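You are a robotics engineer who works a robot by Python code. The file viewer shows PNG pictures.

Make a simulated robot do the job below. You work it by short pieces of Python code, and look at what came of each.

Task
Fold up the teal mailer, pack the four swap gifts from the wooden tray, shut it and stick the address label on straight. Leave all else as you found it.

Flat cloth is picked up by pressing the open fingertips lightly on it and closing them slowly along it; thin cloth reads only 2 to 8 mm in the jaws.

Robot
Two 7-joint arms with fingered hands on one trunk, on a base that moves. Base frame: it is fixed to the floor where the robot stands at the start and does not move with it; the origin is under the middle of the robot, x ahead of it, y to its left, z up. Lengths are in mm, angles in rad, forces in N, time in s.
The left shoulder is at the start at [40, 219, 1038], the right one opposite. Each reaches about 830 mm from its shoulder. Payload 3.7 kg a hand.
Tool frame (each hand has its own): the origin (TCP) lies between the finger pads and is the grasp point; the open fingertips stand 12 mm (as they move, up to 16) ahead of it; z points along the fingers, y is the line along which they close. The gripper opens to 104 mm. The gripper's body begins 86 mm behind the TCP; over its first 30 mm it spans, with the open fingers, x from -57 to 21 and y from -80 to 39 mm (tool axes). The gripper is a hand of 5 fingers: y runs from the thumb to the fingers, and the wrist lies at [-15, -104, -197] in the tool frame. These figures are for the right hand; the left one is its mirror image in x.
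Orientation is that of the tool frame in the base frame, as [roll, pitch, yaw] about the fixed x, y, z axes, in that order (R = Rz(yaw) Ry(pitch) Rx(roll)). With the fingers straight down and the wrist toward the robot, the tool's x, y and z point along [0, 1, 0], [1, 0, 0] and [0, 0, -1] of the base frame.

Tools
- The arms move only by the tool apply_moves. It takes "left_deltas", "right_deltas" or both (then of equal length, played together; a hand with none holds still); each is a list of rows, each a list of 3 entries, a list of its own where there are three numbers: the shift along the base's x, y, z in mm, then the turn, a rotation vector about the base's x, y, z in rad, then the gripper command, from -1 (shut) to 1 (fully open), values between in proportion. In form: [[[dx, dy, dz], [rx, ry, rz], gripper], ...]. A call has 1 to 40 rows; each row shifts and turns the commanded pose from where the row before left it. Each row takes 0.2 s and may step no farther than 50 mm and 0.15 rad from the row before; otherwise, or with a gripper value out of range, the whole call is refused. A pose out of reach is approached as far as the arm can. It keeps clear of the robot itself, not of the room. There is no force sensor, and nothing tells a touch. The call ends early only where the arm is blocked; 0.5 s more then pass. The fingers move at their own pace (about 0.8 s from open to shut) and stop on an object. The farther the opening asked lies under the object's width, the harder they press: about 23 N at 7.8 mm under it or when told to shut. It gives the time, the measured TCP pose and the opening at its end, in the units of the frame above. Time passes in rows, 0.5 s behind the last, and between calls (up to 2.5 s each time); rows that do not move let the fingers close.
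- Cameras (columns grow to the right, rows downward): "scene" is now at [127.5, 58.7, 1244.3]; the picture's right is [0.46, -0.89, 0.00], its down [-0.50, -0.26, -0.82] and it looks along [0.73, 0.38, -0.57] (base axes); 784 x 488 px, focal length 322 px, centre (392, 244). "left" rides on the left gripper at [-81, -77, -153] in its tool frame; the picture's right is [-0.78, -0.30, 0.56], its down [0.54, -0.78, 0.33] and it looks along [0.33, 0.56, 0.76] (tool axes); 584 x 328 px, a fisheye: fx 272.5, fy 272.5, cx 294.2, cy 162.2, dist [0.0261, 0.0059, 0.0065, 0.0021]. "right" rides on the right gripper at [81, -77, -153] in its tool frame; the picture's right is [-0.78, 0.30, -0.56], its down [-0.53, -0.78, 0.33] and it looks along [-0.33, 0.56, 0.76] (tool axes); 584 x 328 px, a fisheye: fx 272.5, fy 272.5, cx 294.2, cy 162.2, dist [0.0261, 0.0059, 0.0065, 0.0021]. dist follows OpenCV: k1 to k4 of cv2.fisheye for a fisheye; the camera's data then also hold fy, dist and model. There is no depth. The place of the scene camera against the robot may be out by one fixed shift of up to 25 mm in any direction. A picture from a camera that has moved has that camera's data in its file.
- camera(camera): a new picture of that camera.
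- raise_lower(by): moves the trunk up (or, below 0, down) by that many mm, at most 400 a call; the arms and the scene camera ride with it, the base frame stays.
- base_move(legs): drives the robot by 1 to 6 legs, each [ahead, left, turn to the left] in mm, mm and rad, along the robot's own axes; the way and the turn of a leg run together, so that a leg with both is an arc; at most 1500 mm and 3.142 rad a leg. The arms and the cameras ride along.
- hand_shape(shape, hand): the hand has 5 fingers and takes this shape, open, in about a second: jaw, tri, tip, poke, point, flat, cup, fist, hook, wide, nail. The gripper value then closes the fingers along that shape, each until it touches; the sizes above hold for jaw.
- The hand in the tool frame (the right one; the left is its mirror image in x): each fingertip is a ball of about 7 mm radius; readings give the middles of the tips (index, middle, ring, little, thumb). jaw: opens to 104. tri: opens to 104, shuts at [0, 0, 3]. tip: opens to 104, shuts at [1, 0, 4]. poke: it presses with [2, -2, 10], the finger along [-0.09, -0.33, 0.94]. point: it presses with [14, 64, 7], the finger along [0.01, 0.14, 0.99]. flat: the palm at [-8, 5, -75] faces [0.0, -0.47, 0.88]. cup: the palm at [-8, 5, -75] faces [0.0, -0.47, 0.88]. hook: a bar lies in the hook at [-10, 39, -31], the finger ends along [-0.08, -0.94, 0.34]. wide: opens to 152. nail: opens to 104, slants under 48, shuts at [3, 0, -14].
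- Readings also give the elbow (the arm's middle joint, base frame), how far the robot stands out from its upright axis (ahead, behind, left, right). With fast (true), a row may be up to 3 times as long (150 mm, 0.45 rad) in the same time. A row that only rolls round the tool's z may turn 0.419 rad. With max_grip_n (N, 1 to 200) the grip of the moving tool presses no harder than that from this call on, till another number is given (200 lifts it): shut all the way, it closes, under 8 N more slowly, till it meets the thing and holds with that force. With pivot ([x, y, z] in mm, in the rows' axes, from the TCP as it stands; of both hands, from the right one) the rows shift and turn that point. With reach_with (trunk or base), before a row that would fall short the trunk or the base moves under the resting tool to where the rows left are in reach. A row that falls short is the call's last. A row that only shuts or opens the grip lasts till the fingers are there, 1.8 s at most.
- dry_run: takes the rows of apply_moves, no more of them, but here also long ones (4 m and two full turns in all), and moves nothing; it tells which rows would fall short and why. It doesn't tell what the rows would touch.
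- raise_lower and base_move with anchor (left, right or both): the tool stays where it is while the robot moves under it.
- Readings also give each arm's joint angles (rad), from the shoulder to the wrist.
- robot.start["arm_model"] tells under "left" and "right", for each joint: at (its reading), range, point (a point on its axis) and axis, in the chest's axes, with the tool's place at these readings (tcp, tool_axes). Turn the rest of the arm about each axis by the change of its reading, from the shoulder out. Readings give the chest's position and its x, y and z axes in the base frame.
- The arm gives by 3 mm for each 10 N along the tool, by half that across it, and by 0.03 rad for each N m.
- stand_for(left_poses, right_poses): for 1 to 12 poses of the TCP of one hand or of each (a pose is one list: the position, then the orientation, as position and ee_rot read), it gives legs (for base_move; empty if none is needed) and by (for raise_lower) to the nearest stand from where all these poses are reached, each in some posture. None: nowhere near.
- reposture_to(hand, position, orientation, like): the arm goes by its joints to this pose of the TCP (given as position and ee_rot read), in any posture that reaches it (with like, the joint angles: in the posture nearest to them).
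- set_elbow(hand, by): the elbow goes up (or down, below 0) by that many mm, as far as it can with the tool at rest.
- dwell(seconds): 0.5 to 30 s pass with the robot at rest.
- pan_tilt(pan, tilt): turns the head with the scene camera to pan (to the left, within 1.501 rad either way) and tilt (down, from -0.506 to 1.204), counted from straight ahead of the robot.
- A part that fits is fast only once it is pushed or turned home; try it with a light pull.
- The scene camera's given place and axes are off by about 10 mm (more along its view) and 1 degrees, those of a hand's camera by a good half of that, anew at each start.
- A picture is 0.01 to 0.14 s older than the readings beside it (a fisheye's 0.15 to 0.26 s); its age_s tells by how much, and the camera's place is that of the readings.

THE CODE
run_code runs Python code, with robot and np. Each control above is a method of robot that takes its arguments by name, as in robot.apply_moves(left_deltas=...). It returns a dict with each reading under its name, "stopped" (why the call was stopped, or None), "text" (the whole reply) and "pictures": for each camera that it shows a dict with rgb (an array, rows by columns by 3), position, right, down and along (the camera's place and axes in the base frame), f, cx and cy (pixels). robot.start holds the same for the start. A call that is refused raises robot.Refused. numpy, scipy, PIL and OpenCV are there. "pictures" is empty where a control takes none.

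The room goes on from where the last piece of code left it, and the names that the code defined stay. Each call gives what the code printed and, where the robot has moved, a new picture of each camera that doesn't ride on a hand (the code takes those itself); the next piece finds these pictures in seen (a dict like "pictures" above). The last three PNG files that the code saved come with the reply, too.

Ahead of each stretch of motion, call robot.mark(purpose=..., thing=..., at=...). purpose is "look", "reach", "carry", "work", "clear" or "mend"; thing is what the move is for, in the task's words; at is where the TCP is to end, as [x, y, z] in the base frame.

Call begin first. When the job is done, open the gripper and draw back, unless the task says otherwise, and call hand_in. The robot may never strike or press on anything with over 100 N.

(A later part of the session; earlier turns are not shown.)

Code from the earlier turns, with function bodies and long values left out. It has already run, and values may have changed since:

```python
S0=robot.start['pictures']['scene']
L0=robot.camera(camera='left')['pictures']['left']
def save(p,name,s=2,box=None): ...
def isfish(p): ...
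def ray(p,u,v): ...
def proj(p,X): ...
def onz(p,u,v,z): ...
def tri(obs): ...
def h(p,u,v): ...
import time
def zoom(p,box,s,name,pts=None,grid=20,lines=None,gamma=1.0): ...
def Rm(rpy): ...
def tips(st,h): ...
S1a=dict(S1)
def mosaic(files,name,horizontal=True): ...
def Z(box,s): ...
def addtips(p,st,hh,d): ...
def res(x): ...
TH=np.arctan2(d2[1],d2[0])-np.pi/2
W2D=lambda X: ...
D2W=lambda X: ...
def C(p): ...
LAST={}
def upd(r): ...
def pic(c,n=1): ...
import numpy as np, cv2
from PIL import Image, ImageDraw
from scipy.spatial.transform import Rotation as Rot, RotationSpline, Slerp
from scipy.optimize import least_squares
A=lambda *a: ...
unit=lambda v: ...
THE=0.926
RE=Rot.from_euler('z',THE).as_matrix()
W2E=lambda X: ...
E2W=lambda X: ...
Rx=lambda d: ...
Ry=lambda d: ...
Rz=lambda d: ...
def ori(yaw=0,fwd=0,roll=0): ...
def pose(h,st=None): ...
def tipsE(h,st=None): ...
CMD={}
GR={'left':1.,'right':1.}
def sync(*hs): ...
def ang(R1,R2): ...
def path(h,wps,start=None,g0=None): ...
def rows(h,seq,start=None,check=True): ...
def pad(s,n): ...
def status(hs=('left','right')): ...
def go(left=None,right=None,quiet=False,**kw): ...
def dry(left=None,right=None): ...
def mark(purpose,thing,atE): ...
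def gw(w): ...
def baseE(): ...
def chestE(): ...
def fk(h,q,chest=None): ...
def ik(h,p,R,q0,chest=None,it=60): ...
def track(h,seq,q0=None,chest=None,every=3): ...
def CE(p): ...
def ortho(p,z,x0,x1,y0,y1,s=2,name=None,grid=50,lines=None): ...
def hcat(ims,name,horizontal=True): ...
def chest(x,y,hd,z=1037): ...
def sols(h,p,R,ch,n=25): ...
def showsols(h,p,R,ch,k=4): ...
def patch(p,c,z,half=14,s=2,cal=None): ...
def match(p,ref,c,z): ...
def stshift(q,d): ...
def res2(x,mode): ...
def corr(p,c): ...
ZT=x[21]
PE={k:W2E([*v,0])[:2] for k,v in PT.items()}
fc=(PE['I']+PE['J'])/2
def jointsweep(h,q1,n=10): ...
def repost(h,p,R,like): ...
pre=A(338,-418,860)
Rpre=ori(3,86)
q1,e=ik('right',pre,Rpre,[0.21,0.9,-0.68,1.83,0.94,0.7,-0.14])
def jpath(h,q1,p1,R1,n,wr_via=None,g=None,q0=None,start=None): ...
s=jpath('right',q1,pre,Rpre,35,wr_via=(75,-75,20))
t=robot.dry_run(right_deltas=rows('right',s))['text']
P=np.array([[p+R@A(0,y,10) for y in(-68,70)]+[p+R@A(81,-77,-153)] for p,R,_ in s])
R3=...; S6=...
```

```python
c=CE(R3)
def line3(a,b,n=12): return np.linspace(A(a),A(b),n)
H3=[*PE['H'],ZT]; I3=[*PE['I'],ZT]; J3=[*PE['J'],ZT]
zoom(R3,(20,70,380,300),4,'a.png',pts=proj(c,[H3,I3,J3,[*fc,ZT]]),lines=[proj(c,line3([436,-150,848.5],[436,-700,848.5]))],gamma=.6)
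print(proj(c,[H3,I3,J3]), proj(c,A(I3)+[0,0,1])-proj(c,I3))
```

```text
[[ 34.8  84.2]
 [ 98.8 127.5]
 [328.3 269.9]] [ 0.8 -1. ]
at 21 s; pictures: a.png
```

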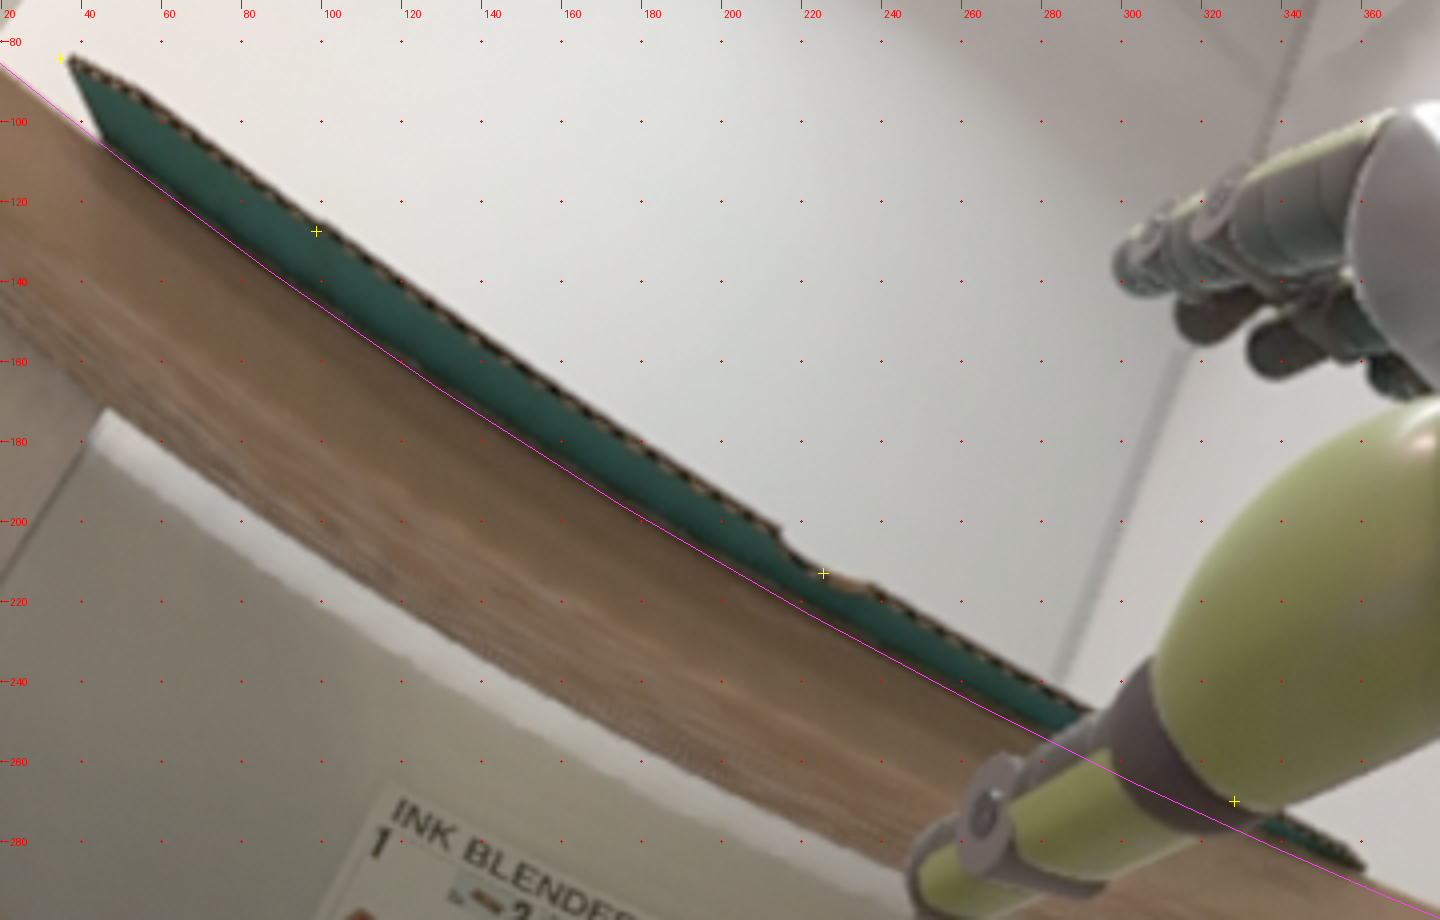

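```python
ZT=852.; ZD=850.
yg=-413; Rg=ori(5,87)
mark('reach','teal mailer (front wall)',A(416,yg,852))
s=path('right',[(A(400,yg,822),Rg,1,3),(A(440,yg,806),Rg,1,3),(A(441,yg,797.5),Rg,1,2)])
go(right=s)
s=path('right',[(A(416,yg-1,797.5),Rg,1,4)])
go(right=s)
S7=pic('scene',2)
hcat([ortho(S6,ZT,350,700,-700,-50,1.2),ortho(S7,ZT,350,700,-700,-50,1.2)],'a.png')
print(tipsE('right'))
```

```text
right at [ 440.5 -412.7  804.4] err [-0.5  0.3  6.9] rot err [-0.4 -0.3 -0.2] w 101.2 elbow [  -5. -467.  863.] q [0.83, 0.69, -1.49, 1.27, 1.16, 1.13, -0.07]
right at [ 419.2 -414.3  802.6] err [ 3.2 -0.3  5.1] rot err [-0.2 -0.  -0. ] w 103.1 elbow [ -28. -474.  870.] q [0.81, 0.75, -1.51, 1.34, 1.17, 1.15, -0.09]
[[ 424.9 -407.7  857.2]
 [ 427.2 -424.9  860.7]
 [ 425.  -441.8  862.3]
 [ 408.2 -458.3  858.9]
 [ 418.3 -414.5  742.6]]
at 25 s; pictures: scene, a.png
```

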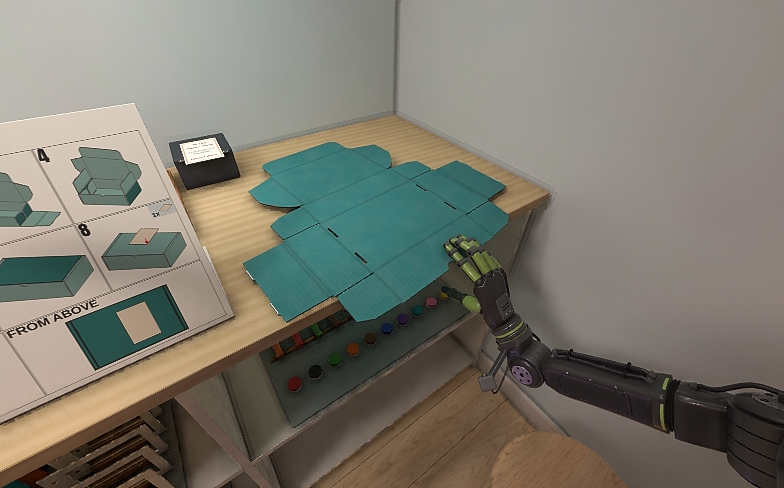

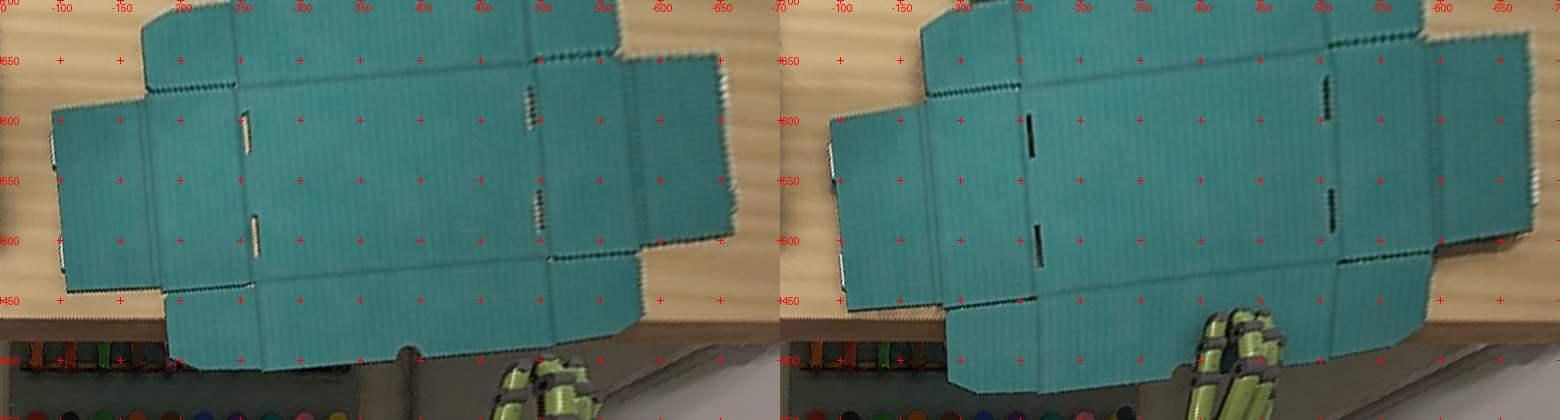

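```python
mark('reach','teal mailer (front wall)',A(417,yg-1,852))
s=path('right',[(A(417,yg-1,852),ori(5,89),-1,6),(None,None,-1,2)])
go(right=s); print(tipsE('right'))
mark('carry','teal mailer',A(410,yg-1,905))
s=path('right',[(A(410,yg-1,905),ori(5,90),-1,4)])
go(right=s); print(tipsE('right'))
S8=pic('scene',2); R4=pic('right'); L4=pic('left'); save(S8,'a.png',4,(220,110,560,380)); save(R4,'b.png',1.5)
```

```text
right at [ 419.4 -414.2  852.5] err [ 2.4 -0.2  0.5] rot err [-0.1  0.1 -0.2] w 43.6 elbow [ -35. -485.  883.] q [0.84, 0.82, -1.45, 1.49, 1.21, 1.07, -0.14]
[[ 422.8 -408.5  909.2]
 [ 425.9 -424.8  864.5]
 [ 421.1 -440.7  865.4]
 [ 407.1 -457.7  905.8]
 [ 421.7 -414.2  831. ]]
right at [ 411.2 -414.1  907.4] err [ 1.2 -0.1  2.4] rot err [-0.3 -0.2 -0.1] w 31.8 elbow [ -53. -499.  908.] q [0.91, 0.9, -1.42, 1.65, 1.29, 1.0, -0.2]
[[ 417.3 -407.5  943.1]
 [ 415.9 -420.9  913.5]
 [ 412.3 -440.4  928.9]
 [ 397.8 -457.6  960.5]
 [ 410.6 -411.4  901. ]]
at 28 s; pictures: scene, a.png, b.png
```

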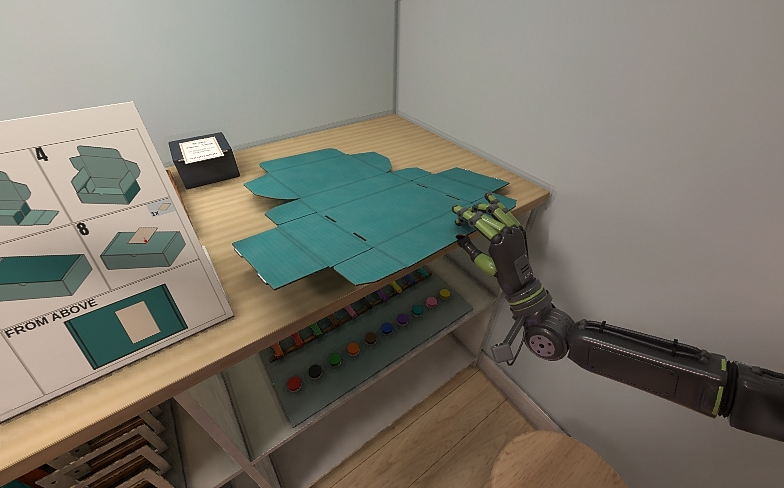

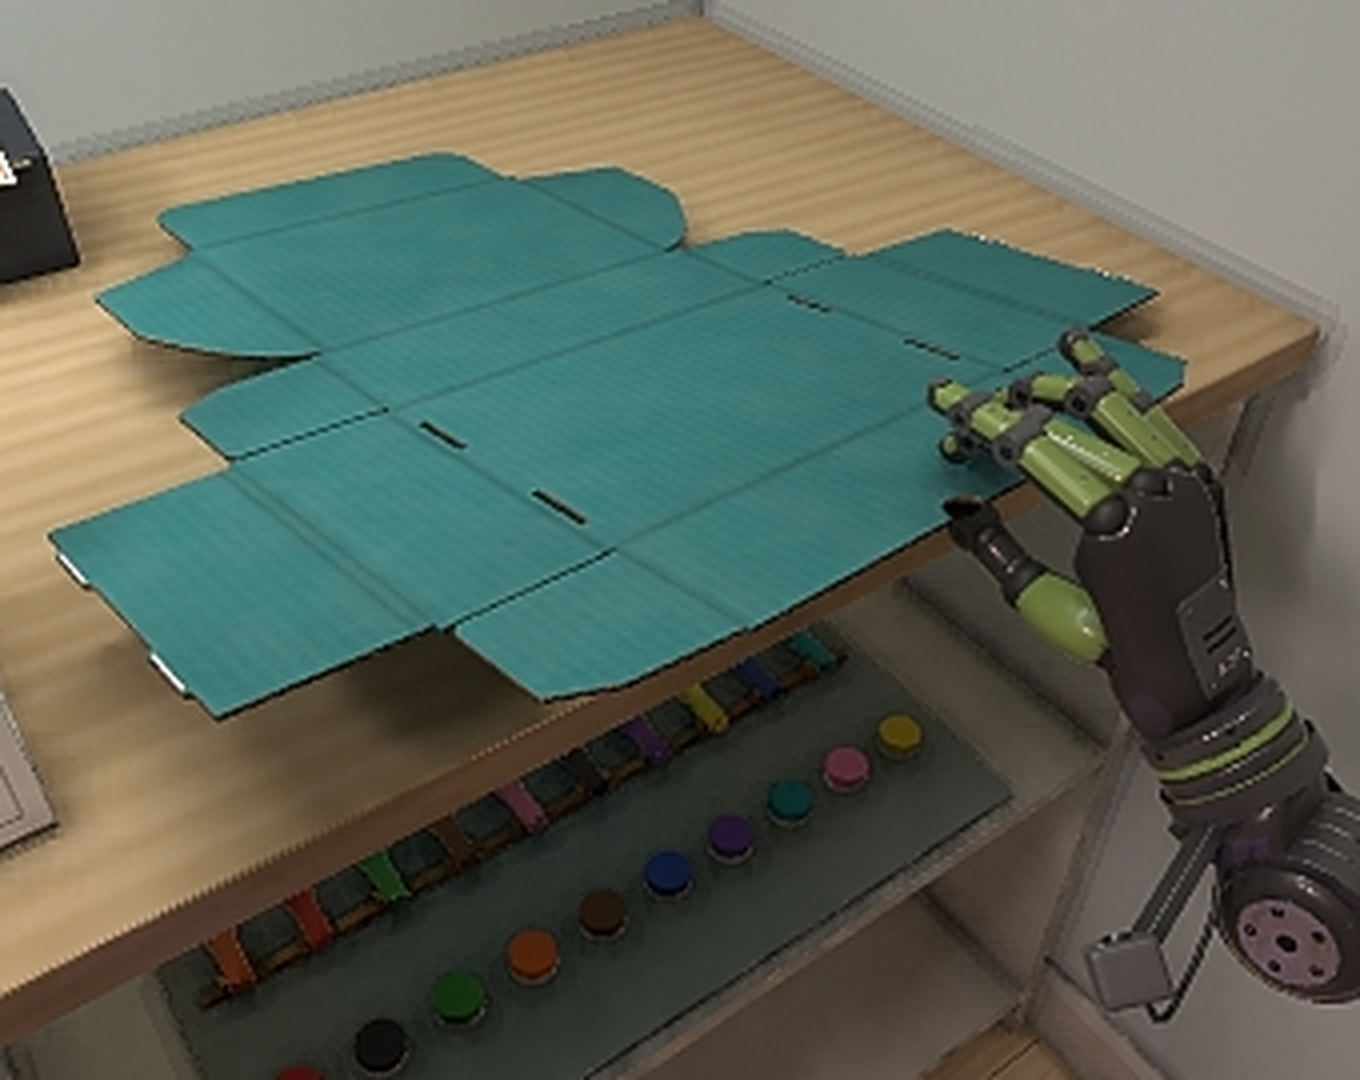

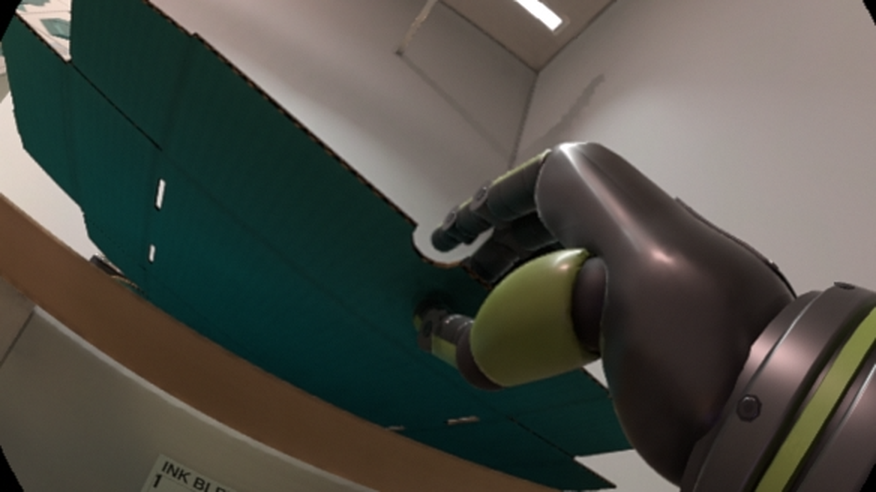

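```python
r=upd(robot.dwell(seconds=2)); status(['right']); print(r['right_fingertips'])
```

```text
right at [ 411.1 -413.9  907.1] err [1.1 0.1 2.1] rot err [-0.2 -0.2 -0.1] w 28.7 elbow [ -53. -499.  908.] q [0.91, 0.9, -1.42, 1.65, 1.28, 1.0, -0.2]
[[5.0, 34.4, 6.9], [-12.2, 3.3, 5.2], [-27.0, 21.4, -0.2], [-43.1, 39.7, -12.0], [0.7, -6.9, 0.7]]
at 30 s; pictures: scene
```

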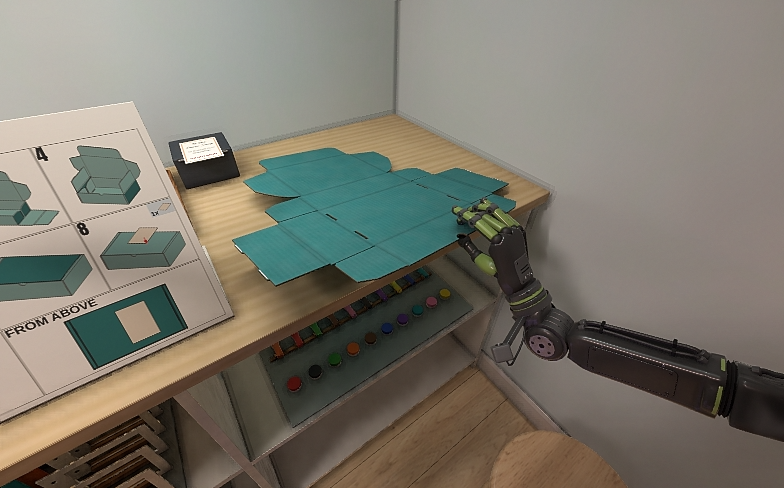

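```python
cen=(PE['C']+PE['D']+PE['E']+PE['F'])/4; yaw0=np.degrees(TH-THE); print(cen,yaw0)
def orthoB(p,cen,yaw,z,x0,x1,y0,y1,s):
    c=CE(p); xs=x1-np.arange(int((x1-x0)*s))/s; ys=y1-np.arange(int((y1-y0)*s))/s
    Y,X=np.meshgrid(ys,xs); P=np.stack([X,Y,0*X],-1).reshape(-1,3)@Rz(yaw).T+[cen[0],cen[1],z]
    uv=proj(c,P).reshape(X.shape+(2,)).astype(np.float32)
    return cv2.remap(p['rgb'],uv[...,0],uv[...,1],cv2.INTER_CUBIC).astype(np.float32)
ims=[orthoB(p,cen,yaw0,850.55,-170,400,-20,300,3) for p in(S0,S1a,L0)]
im=Image.fromarray(np.clip((np.mean(ims,0)-30)*1.5,0,255).astype(np.uint8)).rotate(-90,expand=True); d=ImageDraw.Draw(im)
for gx in range(-160,400,20):
    a=(gx+170)*3-1; d.text((a-8,2),str(gx),fill=(255,0,0))
    for gy in range(0,300,20): b=(300-gy)*3; d.ellipse([a-1,b-1,a+1,b+1],fill=(255,0,0))
for gy in range(0,300,20): d.text((2,(300-gy)*3-5),str(gy),fill=(255,0,0))
im.save('a.png')
```

```text
[ 558.2 -379.4] 5.0045635137761195
at 30 s; pictures: a.png
```

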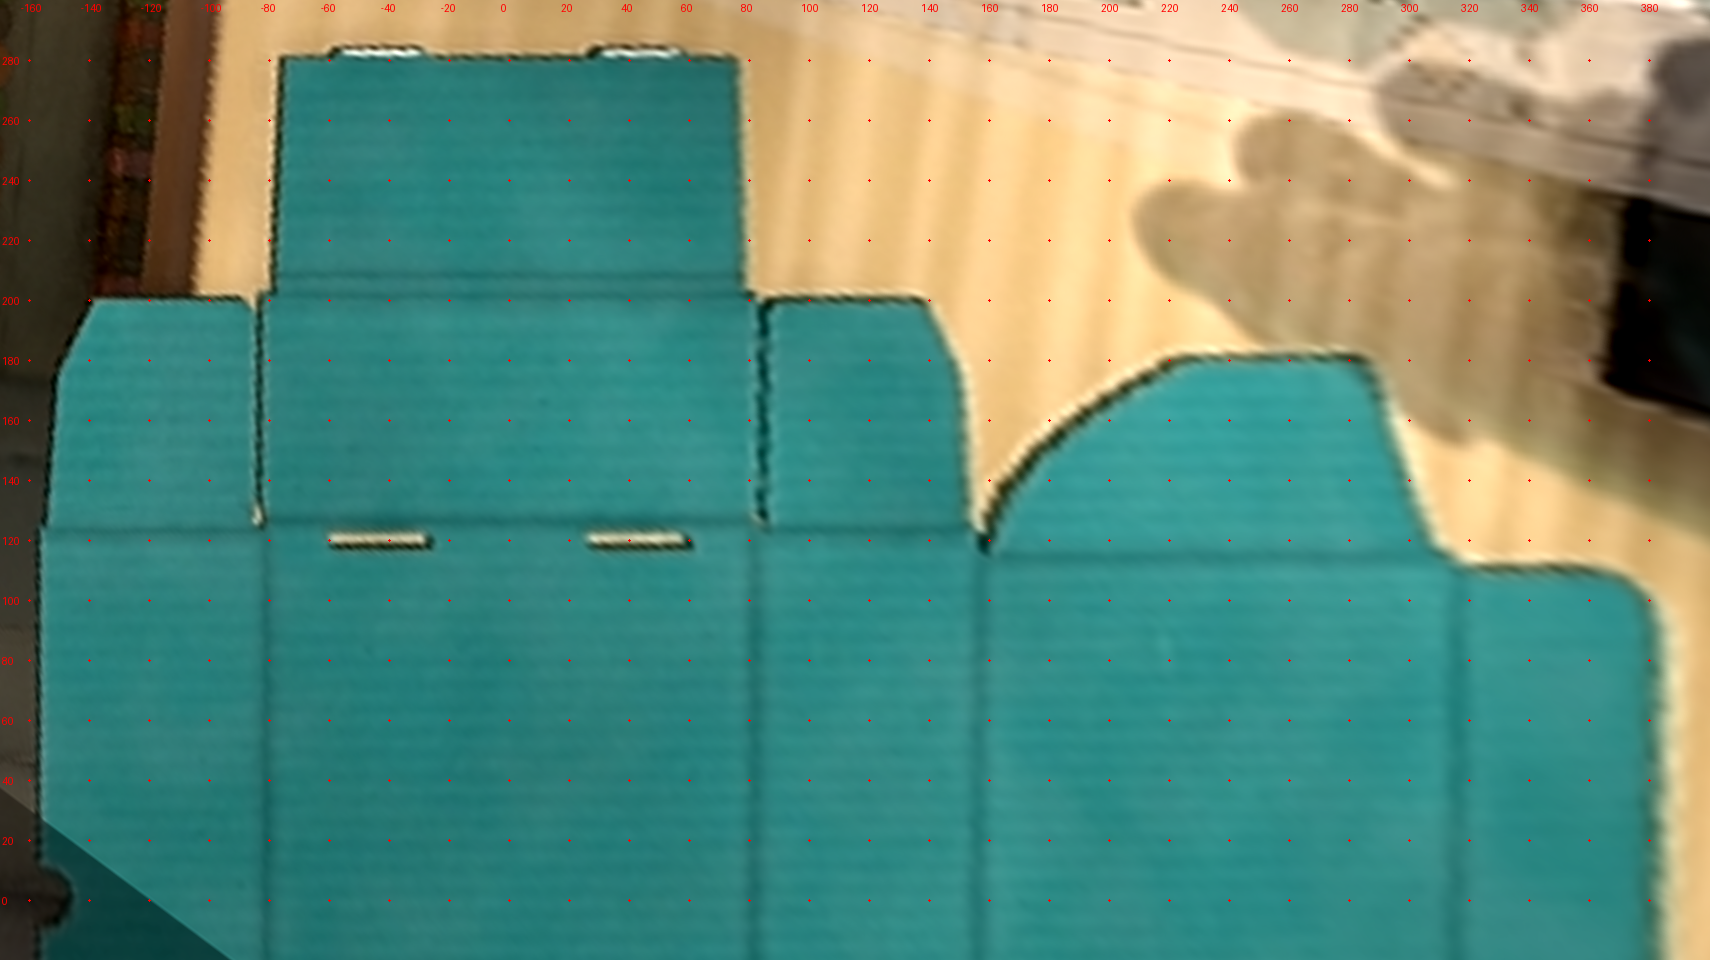

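```python
LIB2=r'''
from scipy.optimize import minimize
BX,BY=81.5,126.3
def mir(P): return [(a,-b) for a,b in P]
PAN={}  # name:(parent,hinge point,hinge axis,polygon) in the flat blank; positive angle folds up/in
PAN['base']=(None,None,None,[(-BX,-BY),(-BX,BY),(BX,BY),(BX,-BY)])
PAN['F']=('base',(-BX,0),(0,1),[(-BX,-123.5),(-156.5,-123.5),(-156.5,-10),(-149,-7),(-146,0),(-149,7),(-156.5,10),(-156.5,123.5),(-BX,123.5)])
PAN['B']=('base',(BX,0),(0,-1),[(BX,-123.5),(157,-123.5),(157,123.5),(BX,123.5)])
PAN['Lid']=('B',(157,0),(0,-1),[(157,-114.5),(316.5,-114.5),(316.5,114.5),(157,114.5)])
PAN['T']=('Lid',(316.5,0),(0,-1),[(316.5,-110),(368,-110),(378,-105),(382,-95),(382,95),(378,105),(368,110),(316.5,110)])
for s_,n_ in((1,'l'),(-1,'r')):
    m_=(lambda P:P) if s_>0 else mir
    PAN['eF'+n_]=('F',(0,123.5*s_),(s_,0),m_([(-85.5,123.5),(-85.5,197),(-88,200.5),(-139,200.5),(-150.5,176),(-154,123.5)]))
    PAN['eB'+n_]=('B',(0,123.5*s_),(s_,0),m_([(85.5,123.5),(85.5,197),(88,200.5),(139,200.5),(150,176),(153.5,123.5)]))
    PAN['W'+n_]=('Lid',(0,114.5*s_),(s_,0),m_([(160,114.5),(165,132),(178,150),(200,168),(222,180.5),(286,180.5),(308,114.5)]))
    PAN['S'+n_]=('base',(0,BY*s_),(s_,0),m_([(-BX,BY),(-BX,201.5),(BX,201.5),(BX,BY)]))
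    PAN['P'+n_]=('S'+n_,(0,201.5*s_),(s_,0),m_([(-78,201.5),(-78,208.5),(78,208.5),(78,201.5)]))
    PAN['I'+n_]=('P'+n_,(0,208.5*s_),(s_,0),m_([(-78,208.5),(-75.5,281),(-59,281),(-57,284),(-29,284),(-27,281),(27,281),(29,284),(57,284),(59,281),(75.5,281),(78,208.5)]))
M=dict(x=0,y=0,z=852.,yaw=0,pitch=0,roll=0,**{k:0. for k in PAN if k!='base'})
def frames(m):
    T={'base':(Rz(m['yaw'])@Ry(m['pitch'])@Rx(m['roll']),A(m['x'],m['y'],m['z']))}
    for k,(par,hp,ax,_) in PAN.items():
        if par:
            R0,t0=T[par]; Rk=Rot.from_rotvec(A(*ax,0)*np.radians(m[k])).as_matrix(); h_=A(*hp,0)
            T[k]=(R0@Rk,t0+R0@(h_-Rk@h_))
    return T
def bp(m,k,x,y,z=0):
    R,t=frames(m)[k]; return t+R@A(x,y,z)
def polys(m,sub=1):
    T=frames(m); o={}
    for k,(par,hp,ax,P) in PAN.items():
        P=np.c_[A(P),np.zeros(len(P))]
        if sub>1: P=np.concatenate([np.linspace(P[i],P[(i+1)%len(P)],max(1,int(np.linalg.norm(P[i]-P[(i+1)%len(P)])/25)),endpoint=False) for i in range(len(P))])
        o[k]=P@T[k][0].T+T[k][1]
    return o
def slots(m):
    R,t=frames(m)['base']
    return [A([(a*26.5,b*118,0),(a*60,b*118,0),(a*60,b*122,0),(a*26.5,b*122,0)])@R.T+t for a in(1,-1) for b in(1,-1)]
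def wmap(p,up=2):
    im=cv2.resize(p['rgb'],None,fx=up,fy=up,interpolation=cv2.INTER_LINEAR).astype(np.float32); r,g,b=im[...,0],im[...,1],im[...,2]
    t=(np.minimum(g,b+8)-r)/(g+r+12); w=np.clip((t-.06)/.06,-1,1)
    hand=((im.max(-1)<85)&(t<.1))|((g>b+22)&(g>=r-4))
    w[hand&(w<0)]*=.08
    return w
def fit(m,ps,free,step=3,prior=.0,it=2):
    m=dict(m); cs=[CE(p) for p in ps]; ws=[wmap(p) for p in ps]; x0=A([m[k] for k in free])
    def cost(x):
        mm=dict(m,**dict(zip(free,x))); PP=list(polys(mm,2).values()); s=0
        for c,w in zip(cs,ws):
            k=np.zeros(w.shape,np.uint8)
            for P in PP:
                if not isfish(c) and ((P-c['position'])@c['along']).min()<10: continue
                cv2.fillPoly(k,[np.round(((proj(c,P)+.5)*2-.5)*16).astype(np.int32)],255,cv2.LINE_AA,4)
            s-=float(cv2.sumElems(w*k)[0])/255
        return s+prior*((x-x0)**2).sum()
    x=x0.copy()
    for j in range(it):
        o=minimize(cost,x,method='Nelder-Mead',options=dict(initial_simplex=np.vstack([x,x+np.eye(len(x))*step/(1+j)]),xatol=.1,fatol=1,maxfev=120*len(x),adaptive=True)); x=o.x
    m.update({k:round(float(v),1) for k,v in zip(free,x)}); print({k:m[k] for k in free}); return m
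def show(p,m=None,name='a.png',box=None,s=None,pts=None,gamma=.8,only=None,grid=20,W=1100):
    c=CE(p); L=None; H_,W_=p['rgb'].shape[:2]
    if m is not None:
        L=[proj(c,np.vstack([P,P[:1]])) for k,P in polys(m,2).items() if only is None or k in only]
        if box is None:
            q=np.vstack(L); box=(int(max(0,q[:,0].min()-20)),int(max(0,q[:,1].min()-20)),int(min(W_,q[:,0].max()+20)),int(min(H_,q[:,1].max()+20)))
        L+=[proj(c,np.vstack([P,P[:1]])) for P in slots(m)]
    box=box or(0,0,W_,H_); s=s or round(min(W/(box[2]-box[0]),W*.8/(box[3]-box[1])),1)
    zoom(p,box,s,name,pts=None if pts is None else proj(c,A(pts).reshape(-1,3)),lines=L,gamma=gamma,grid=grid); print(name,'box',box,'s',s)
def fitpts(m,obs,free,prior=.01):
    "obs: (picture,panel,x,y,u,v)"
    x0=A([m[k] for k in free]); cs={id(o[0]):CE(o[0]) for o in obs}
    def f(x):
        T=frames(dict(m,**dict(zip(free,x))))
        return np.concatenate([proj(cs[id(p)],T[k][0]@A(a,b,0)+T[k][1])-[u,v] for p,k,a,b,u,v in obs]+[(x-x0)*prior])
    o=least_squares(f,x0); m=dict(m); m.update({k:round(float(v),1) for k,v in zip(free,o.x)}); print({k:m[k] for k in free},'res',o.fun[:2*len(obs)].round(1)); return m
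'''
open('lib2.py','w').write(LIB2); exec(LIB2)
S8=pic('scene',2); R4=pic('right'); L4=pic('left')
M.update(x=535,y=-379,z=895,yaw=5,pitch=6)
t=time.time(); M=fit(M,[S8,R4,L4],['x','y','z','yaw','pitch','roll','F','B','Lid','Sl','Sr']); print(time.time()-t)
show(S8,M,'a.png'); show(R4,M,'b.png',W=800)
print(bp(M,'T',382,95),bp(M,'T',382,-95))
```

```text
{'x': 536.5, 'y': -376.5, 'z': 895.4, 'yaw': 6.8, 'pitch': 7.3, 'roll': 6.6, 'F': -0.9, 'B': 1.1, 'Lid': 3.3, 'Sl': -0.3, 'Sr': -1.5}
42.74801564216614
a.png box (211, 126, 538, 305) s 3.4
b.png box (0, 0, 447, 328) s 1.8
[ 904.9 -239.7  876.2] [ 924.5 -427.4  854.6]
at 30 s; pictures: a.png, b.png
```

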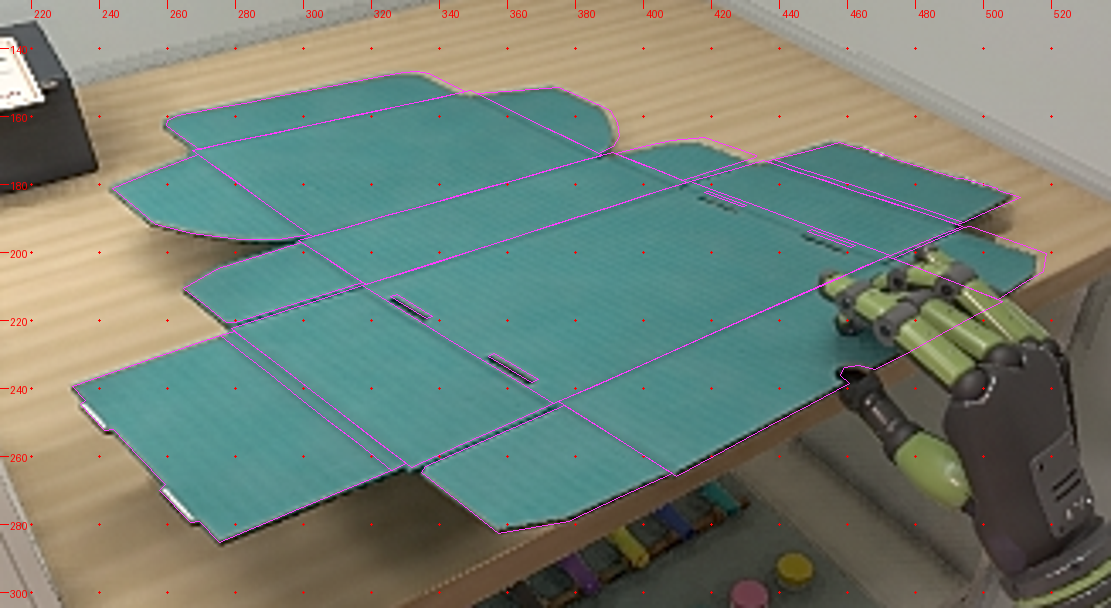

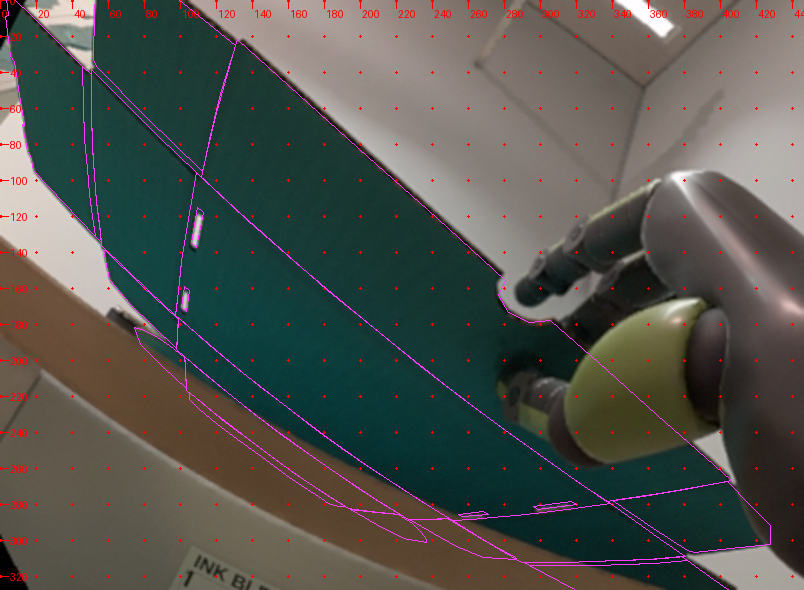

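```python
mark('mend','teal mailer (renew the pinch)',A(418,yg+2,852))
s=path('right',[(A(401,yg-1,856),ori(5,89),-1,4),(A(401,yg-1,851),None,gw(44),2),(None,None,gw(44),2),(A(417.5,yg+3,850.5),None,gw(44),3)])
go(right=s); print(LAST['right_fingertips'])
s=path('right',[(None,None,-1,1),(None,None,-1,2)])
go(right=s); print(LAST['right_fingertips'])
S9=pic('scene',2); R5=pic('right'); save(S9,'a.png',3,(220,110,560,380)); save(R5,'b.png',1.3)
```

```text
right at [ 417.7 -409.8  852.7] err [0.2 0.2 2.2] rot err [-0.2 -0.1 -0. ] w 47.8 elbow [ -35. -484.  886.] q [0.86, 0.82, -1.47, 1.5, 1.22, 1.09, -0.15]
[[6.4, 34.8, 4.6], [-11.2, 29.2, 4.3], [-26.5, 29.5, 0.6], [-42.8, 31.0, -11.7], [0.5, -29.9, 3.6]]
right at [ 417.9 -410.7  853.8] err [ 0.4 -0.7  3.3] rot err [-0.5 -0.2 -0. ] w 0.0 elbow [ -35. -484.  886.] q [0.86, 0.82, -1.47, 1.5, 1.22, 1.09, -0.15]
[[4.6, 3.2, 4.1], [-9.3, 2.5, 3.9], [-27.2, 2.7, -0.4], [-43.4, 2.2, -11.6], [0.8, -9.1, 3.0]]
at 36 s; pictures: scene, a.png, b.png
```

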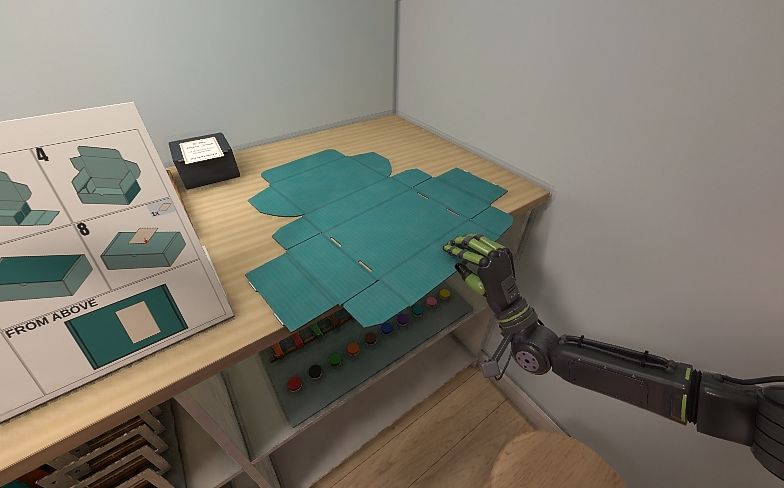

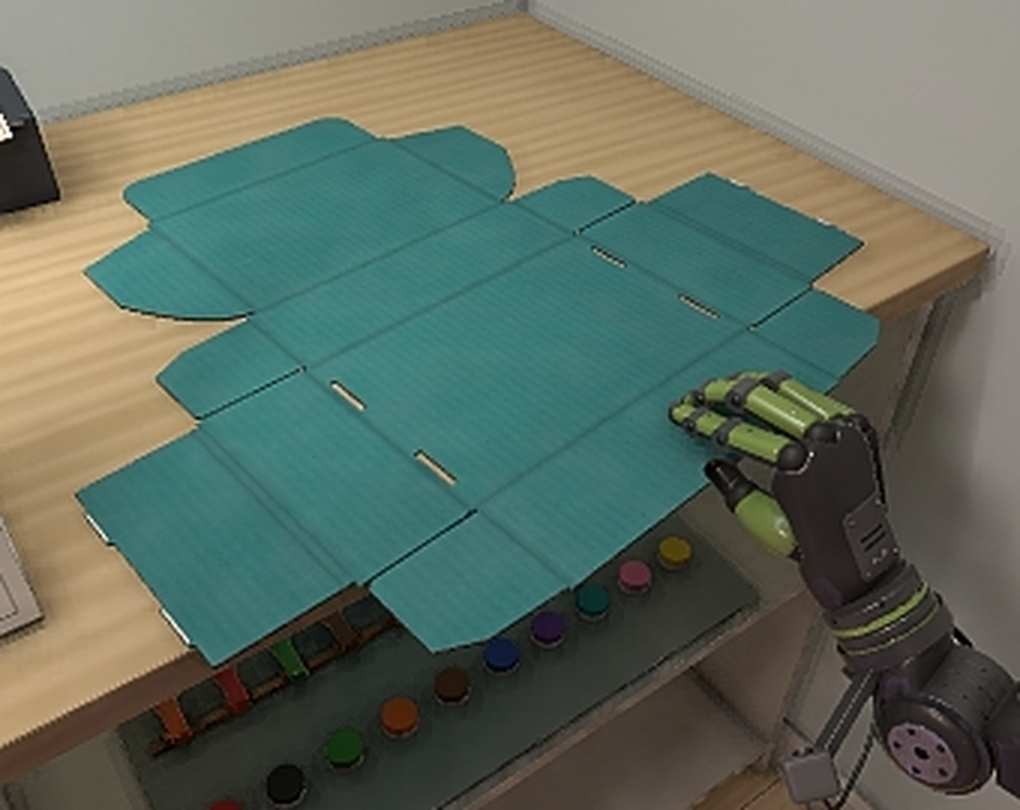

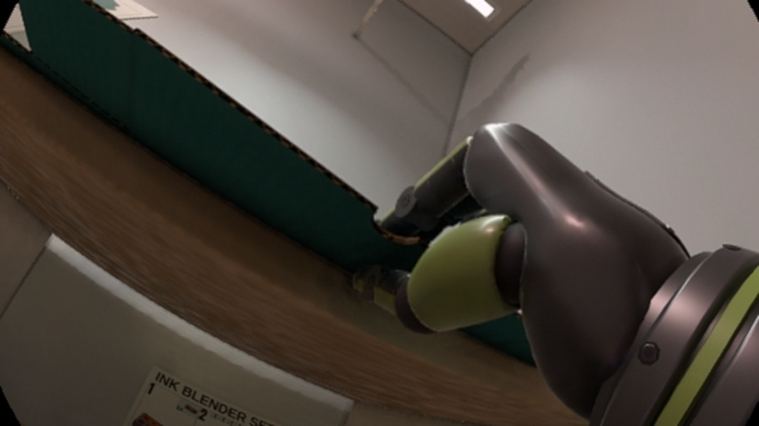

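```python
mark('carry','teal mailer',A(400,-408,990))
s=path('right',[(A(414,-410,890),ori(4,93),-1,4),(A(400,-408,990),ori(2,100),-1,6)])
go(right=s); print(LAST['right_fingertips'])
S10=pic('scene',2); R6=pic('right'); L6=pic('left'); save(R6,'b.png',1.3); save(L6,'a.png',1.3)
```

```text
right at [ 401.9 -408.5  990.1] err [ 1.9 -0.5  0.1] rot err [-0.4 -0.   0.1] w 0.0 elbow [ -48. -500.  920.] q [0.92, 0.91, -1.31, 1.77, 1.35, 1.03, -0.32]
[[6.5, 4.5, 4.3], [-9.6, 2.2, 3.6], [-26.9, 1.9, -0.4], [-41.9, 1.6, -12.0], [1.3, -9.7, 2.9]]
at 38 s; pictures: scene, b.png, a.png
```

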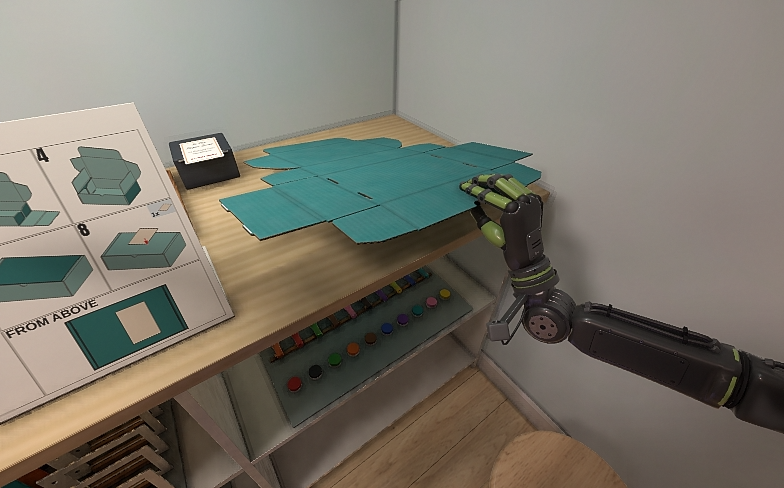

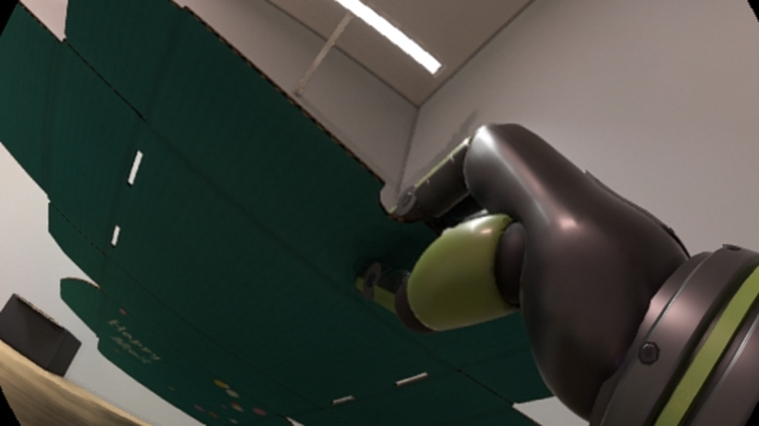

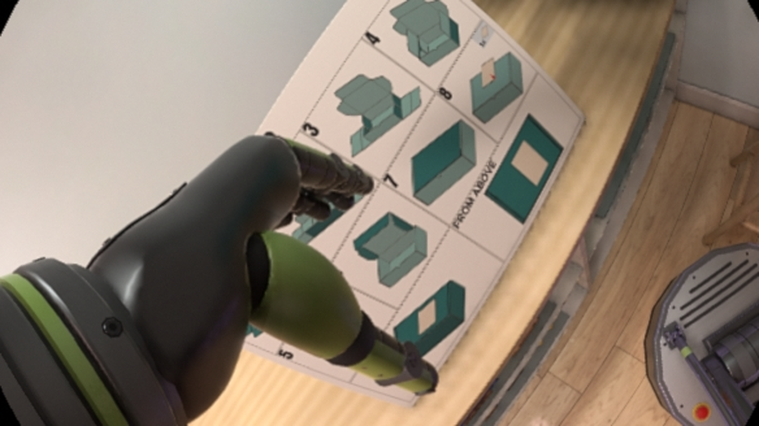

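```python
LIB3=r'''
def fit(m,ps,free,step=3,prior=.0,it=2,only=None):
    m=dict(m); cs=[CE(p) for p in ps]; ws=[wmap(p) for p in ps]; x0=A([m[k] for k in free])
    cum=[np.pad(np.cumsum(w,1,dtype=np.float64),((0,0),(1,0))) for w in ws]
    flat={k:polys(dict(m,x=0,y=0,z=0,yaw=0,pitch=0,roll=0,**{j:0 for j in PAN if j!='base'}),2)[k] for k in PAN if only is None or k in only}
    idx=np.cumsum([0]+[len(v) for v in flat.values()])
    def cost(x):
        T=frames(dict(m,**dict(zip(free,x)))); P=np.vstack([v@T[k][0].T+T[k][1] for k,v in flat.items()]); s=0
        for c,w in zip(cs,ws):
            uv=(proj(c,P)+.5)*2-.5; dep=(P-c['position'])@c['along']
            lo=np.clip(np.floor(uv.min(0))-2,0,[w.shape[1]-2,w.shape[0]-2]).astype(int); hi=np.clip(np.ceil(uv.max(0))+3,lo+1,[w.shape[1],w.shape[0]]).astype(int)
            k=np.zeros((hi[1]-lo[1],hi[0]-lo[0]),np.uint8); q=np.round((uv-lo)*16).astype(np.int32)
            for a,b in zip(idx[:-1],idx[1:]):
                if isfish(c) or dep[a:b].min()>10: cv2.fillPoly(k,[q[a:b]],255,cv2.LINE_8,4)
            s-=cv2.mean(w[lo[1]:hi[1],lo[0]:hi[0]],k)[0]*cv2.countNonZero(k)
        return s+prior*((x-x0)**2).sum()
    x=x0.copy()
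    for j in range(it):
        o=minimize(cost,x,method='Nelder-Mead',options=dict(initial_simplex=np.vstack([x,x+np.eye(len(x))*step/(1+j)]),xatol=.15,fatol=3,maxfev=100*len(x),adaptive=True)); x=o.x
    m.update({k:round(float(v),1) for k,v in zip(free,x)}); print({k:m[k] for k in free}); return m
'''
open('lib3.py','w').write(LIB3); exec(LIB3)
M.update(x=510,y=-375,z=980,yaw=6,pitch=6,roll=0,F=-5,B=-3,Lid=0,Sl=0,Sr=0)
t=time.time(); M=fit(M,[S10,R6],['x','y','z','yaw','pitch','roll','F','B','Lid'],it=3); print(time.time()-t)
show(S10,M,'a.png'); show(R6,M,'b.png',W=800)
print(bp(M,'T',382,95),bp(M,'T',382,-95),bp(M,'Il',0,284),bp(M,'Ir',0,-284),bp(M,'F',-156.5,0))
X,e=tri([(CE(S1a),265,118),(CE(L6),187,270)]); print('card top left',X,e)
print(onz(CE(L6),448,92,850),onz(CE(L6),319,312,850))
```

```text
{'x': 512.3, 'y': -377.1, 'z': 978.0, 'yaw': 4.5, 'pitch': 8.8, 'roll': 6.8, 'F': -9.1, 'B': -4.2, 'Lid': 2.7}
6.439673185348511
a.png box (197, 114, 563, 265) s 3.0
b.png box (0, 0, 468, 328) s 1.7
[ 880.8 -252.1  919.5] [ 892.2 -440.5  897.3] [ 495.3  -95.6 1011.2] [ 529.3 -658.6  944.8] [ 357.1 -387.9  990.2]
card top left [ 459.7  253.1 1164.7] [array([-4. , -0.5]), array([ 2.2, -7.2])]
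[497.  -45.4 850. ] [493.6 364.5 850. ]
at 38 s; pictures: a.png, b.png
```

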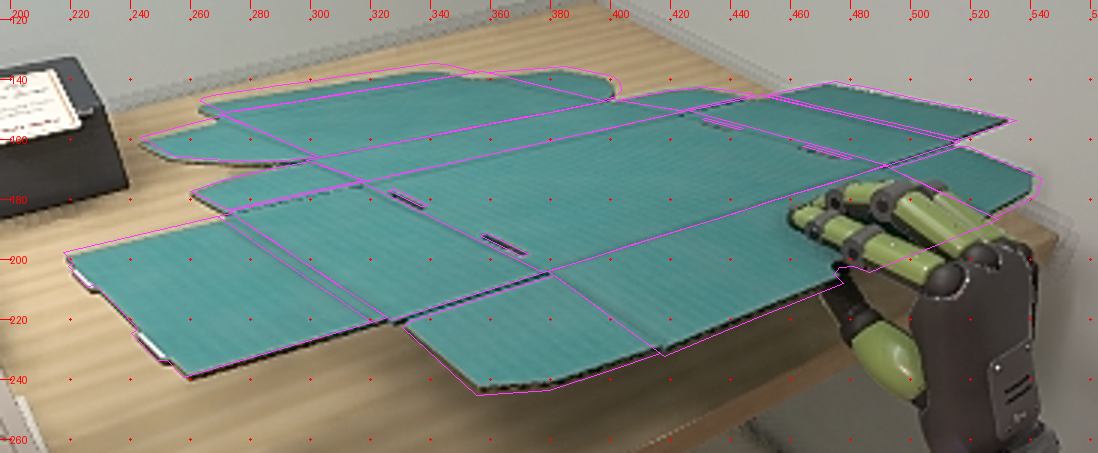

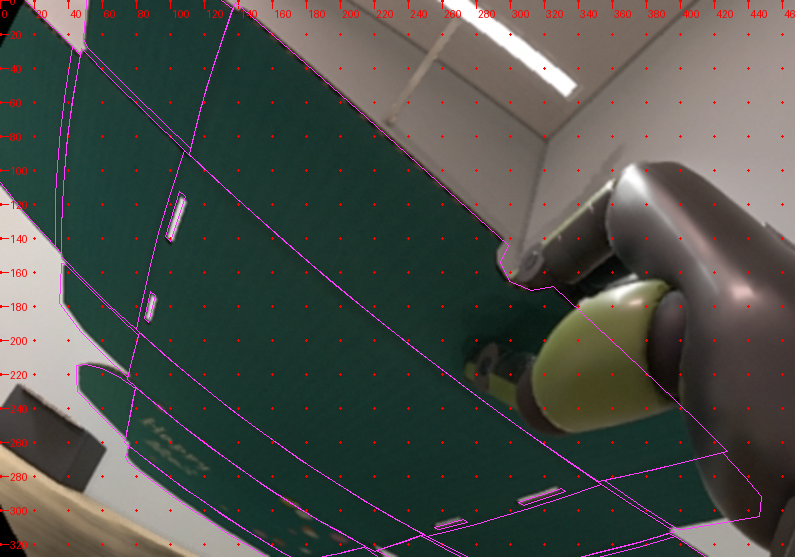

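```python
def rebase(f,*a,**k):
    "trunk or base move: the commanded poses ride along"
    r=upd(f(*a,**k)); sync(); print(r['stopped'],baseE(),LAST['chest position'][2]); return r
def R2E(p,R=None):
    b=baseE(); q=Rz(b[2])@A(p)+A(b[0],b[1],0)
    return q if R is None else (q,Rz(b[2])@R)
mark('carry','teal mailer',A(420,940,1200))
rebase(robot.raise_lower,by=130)
p,R=R2E(A(470,-22,1205),ori(-2,108,0))
s=path('right',[(CMD['right'][0]+A(-3,15,50),ori(-3,105),-1,4),(p,R,-1,9)])
dry(right=s); track('right',s,every=4)
go(right=s); print(LAST['right_fingertips'])
```

```text
None [  1.4   1.  -30.9] 1168.0
every row is in reach
right fingertips at the last pose, as now bent (base frame): [[443.0, 164.0, 1211.0], [449.0, 149.0, 1209.0], [451.0, 131.0, 1208.0], [446.0, 113.0, 1204.0], [448.0, 160.0, 1199.0]]
3 [ 400. -393. 1170.] elb [ -38. -501. 1044.] wr [ 236. -399. 1018.] q [0.94, 0.87, -1.26, 1.87, 1.47, 1.05, -0.55] margin 0.64 j4 
7 [ 397. -353. 1192.] elb [  -6. -482. 1018.] wr [ 239. -322. 1037.] q [0.9, 0.73, -1.21, 2.01, 1.63, 1.12, -1.08] margin 0.50 j4 
11 [ 394. -281. 1204.] elb [  58. -429.  980.] wr [ 251. -217. 1045.] q [0.86, 0.44, -1.24, 2.06, 1.63, 1.26, -1.59] margin 0.46 j4 
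12 [ 393. -259. 1205.] elb [  76. -408.  971.] wr [ 255. -188. 1045.] q [0.85, 0.35, -1.26, 2.04, 1.59, 1.3, -1.7] margin 0.48 j4 
right at [ 390.3 -258.1 1207.8] err [-2.9  1.4  2.8] rot err [-0.1 -0.2  0.1] w 0.0 elbow [  70. -410.  974.] q [0.84, 0.37, -1.25, 2.06, 1.6, 1.3, -1.71]
[[7.1, 3.9, 4.2], [-10.9, 2.1, 4.1], [-28.1, 2.4, 0.1], [-41.9, 1.6, -12.0], [1.3, -9.7, 2.9]]
at 44 s; pictures: scene
```

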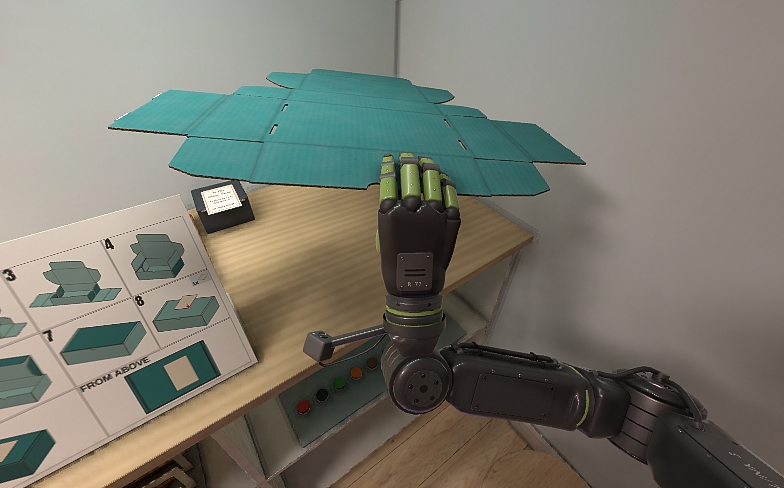

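```python
mark('carry','teal mailer',A(450,940,1205))
rebase(robot.base_move,legs=[[-170,330,0.538],[45,595,0]])
S11=pic('scene',2); L7=pic('left',2); R7=pic('right',2); save(L7,'a.png',1.5); save(R7,'b.png',1.5)
```

```text
None [-36.  953.    0.4] 1168.9
at 50 s; pictures: scene, a.png, b.png
```

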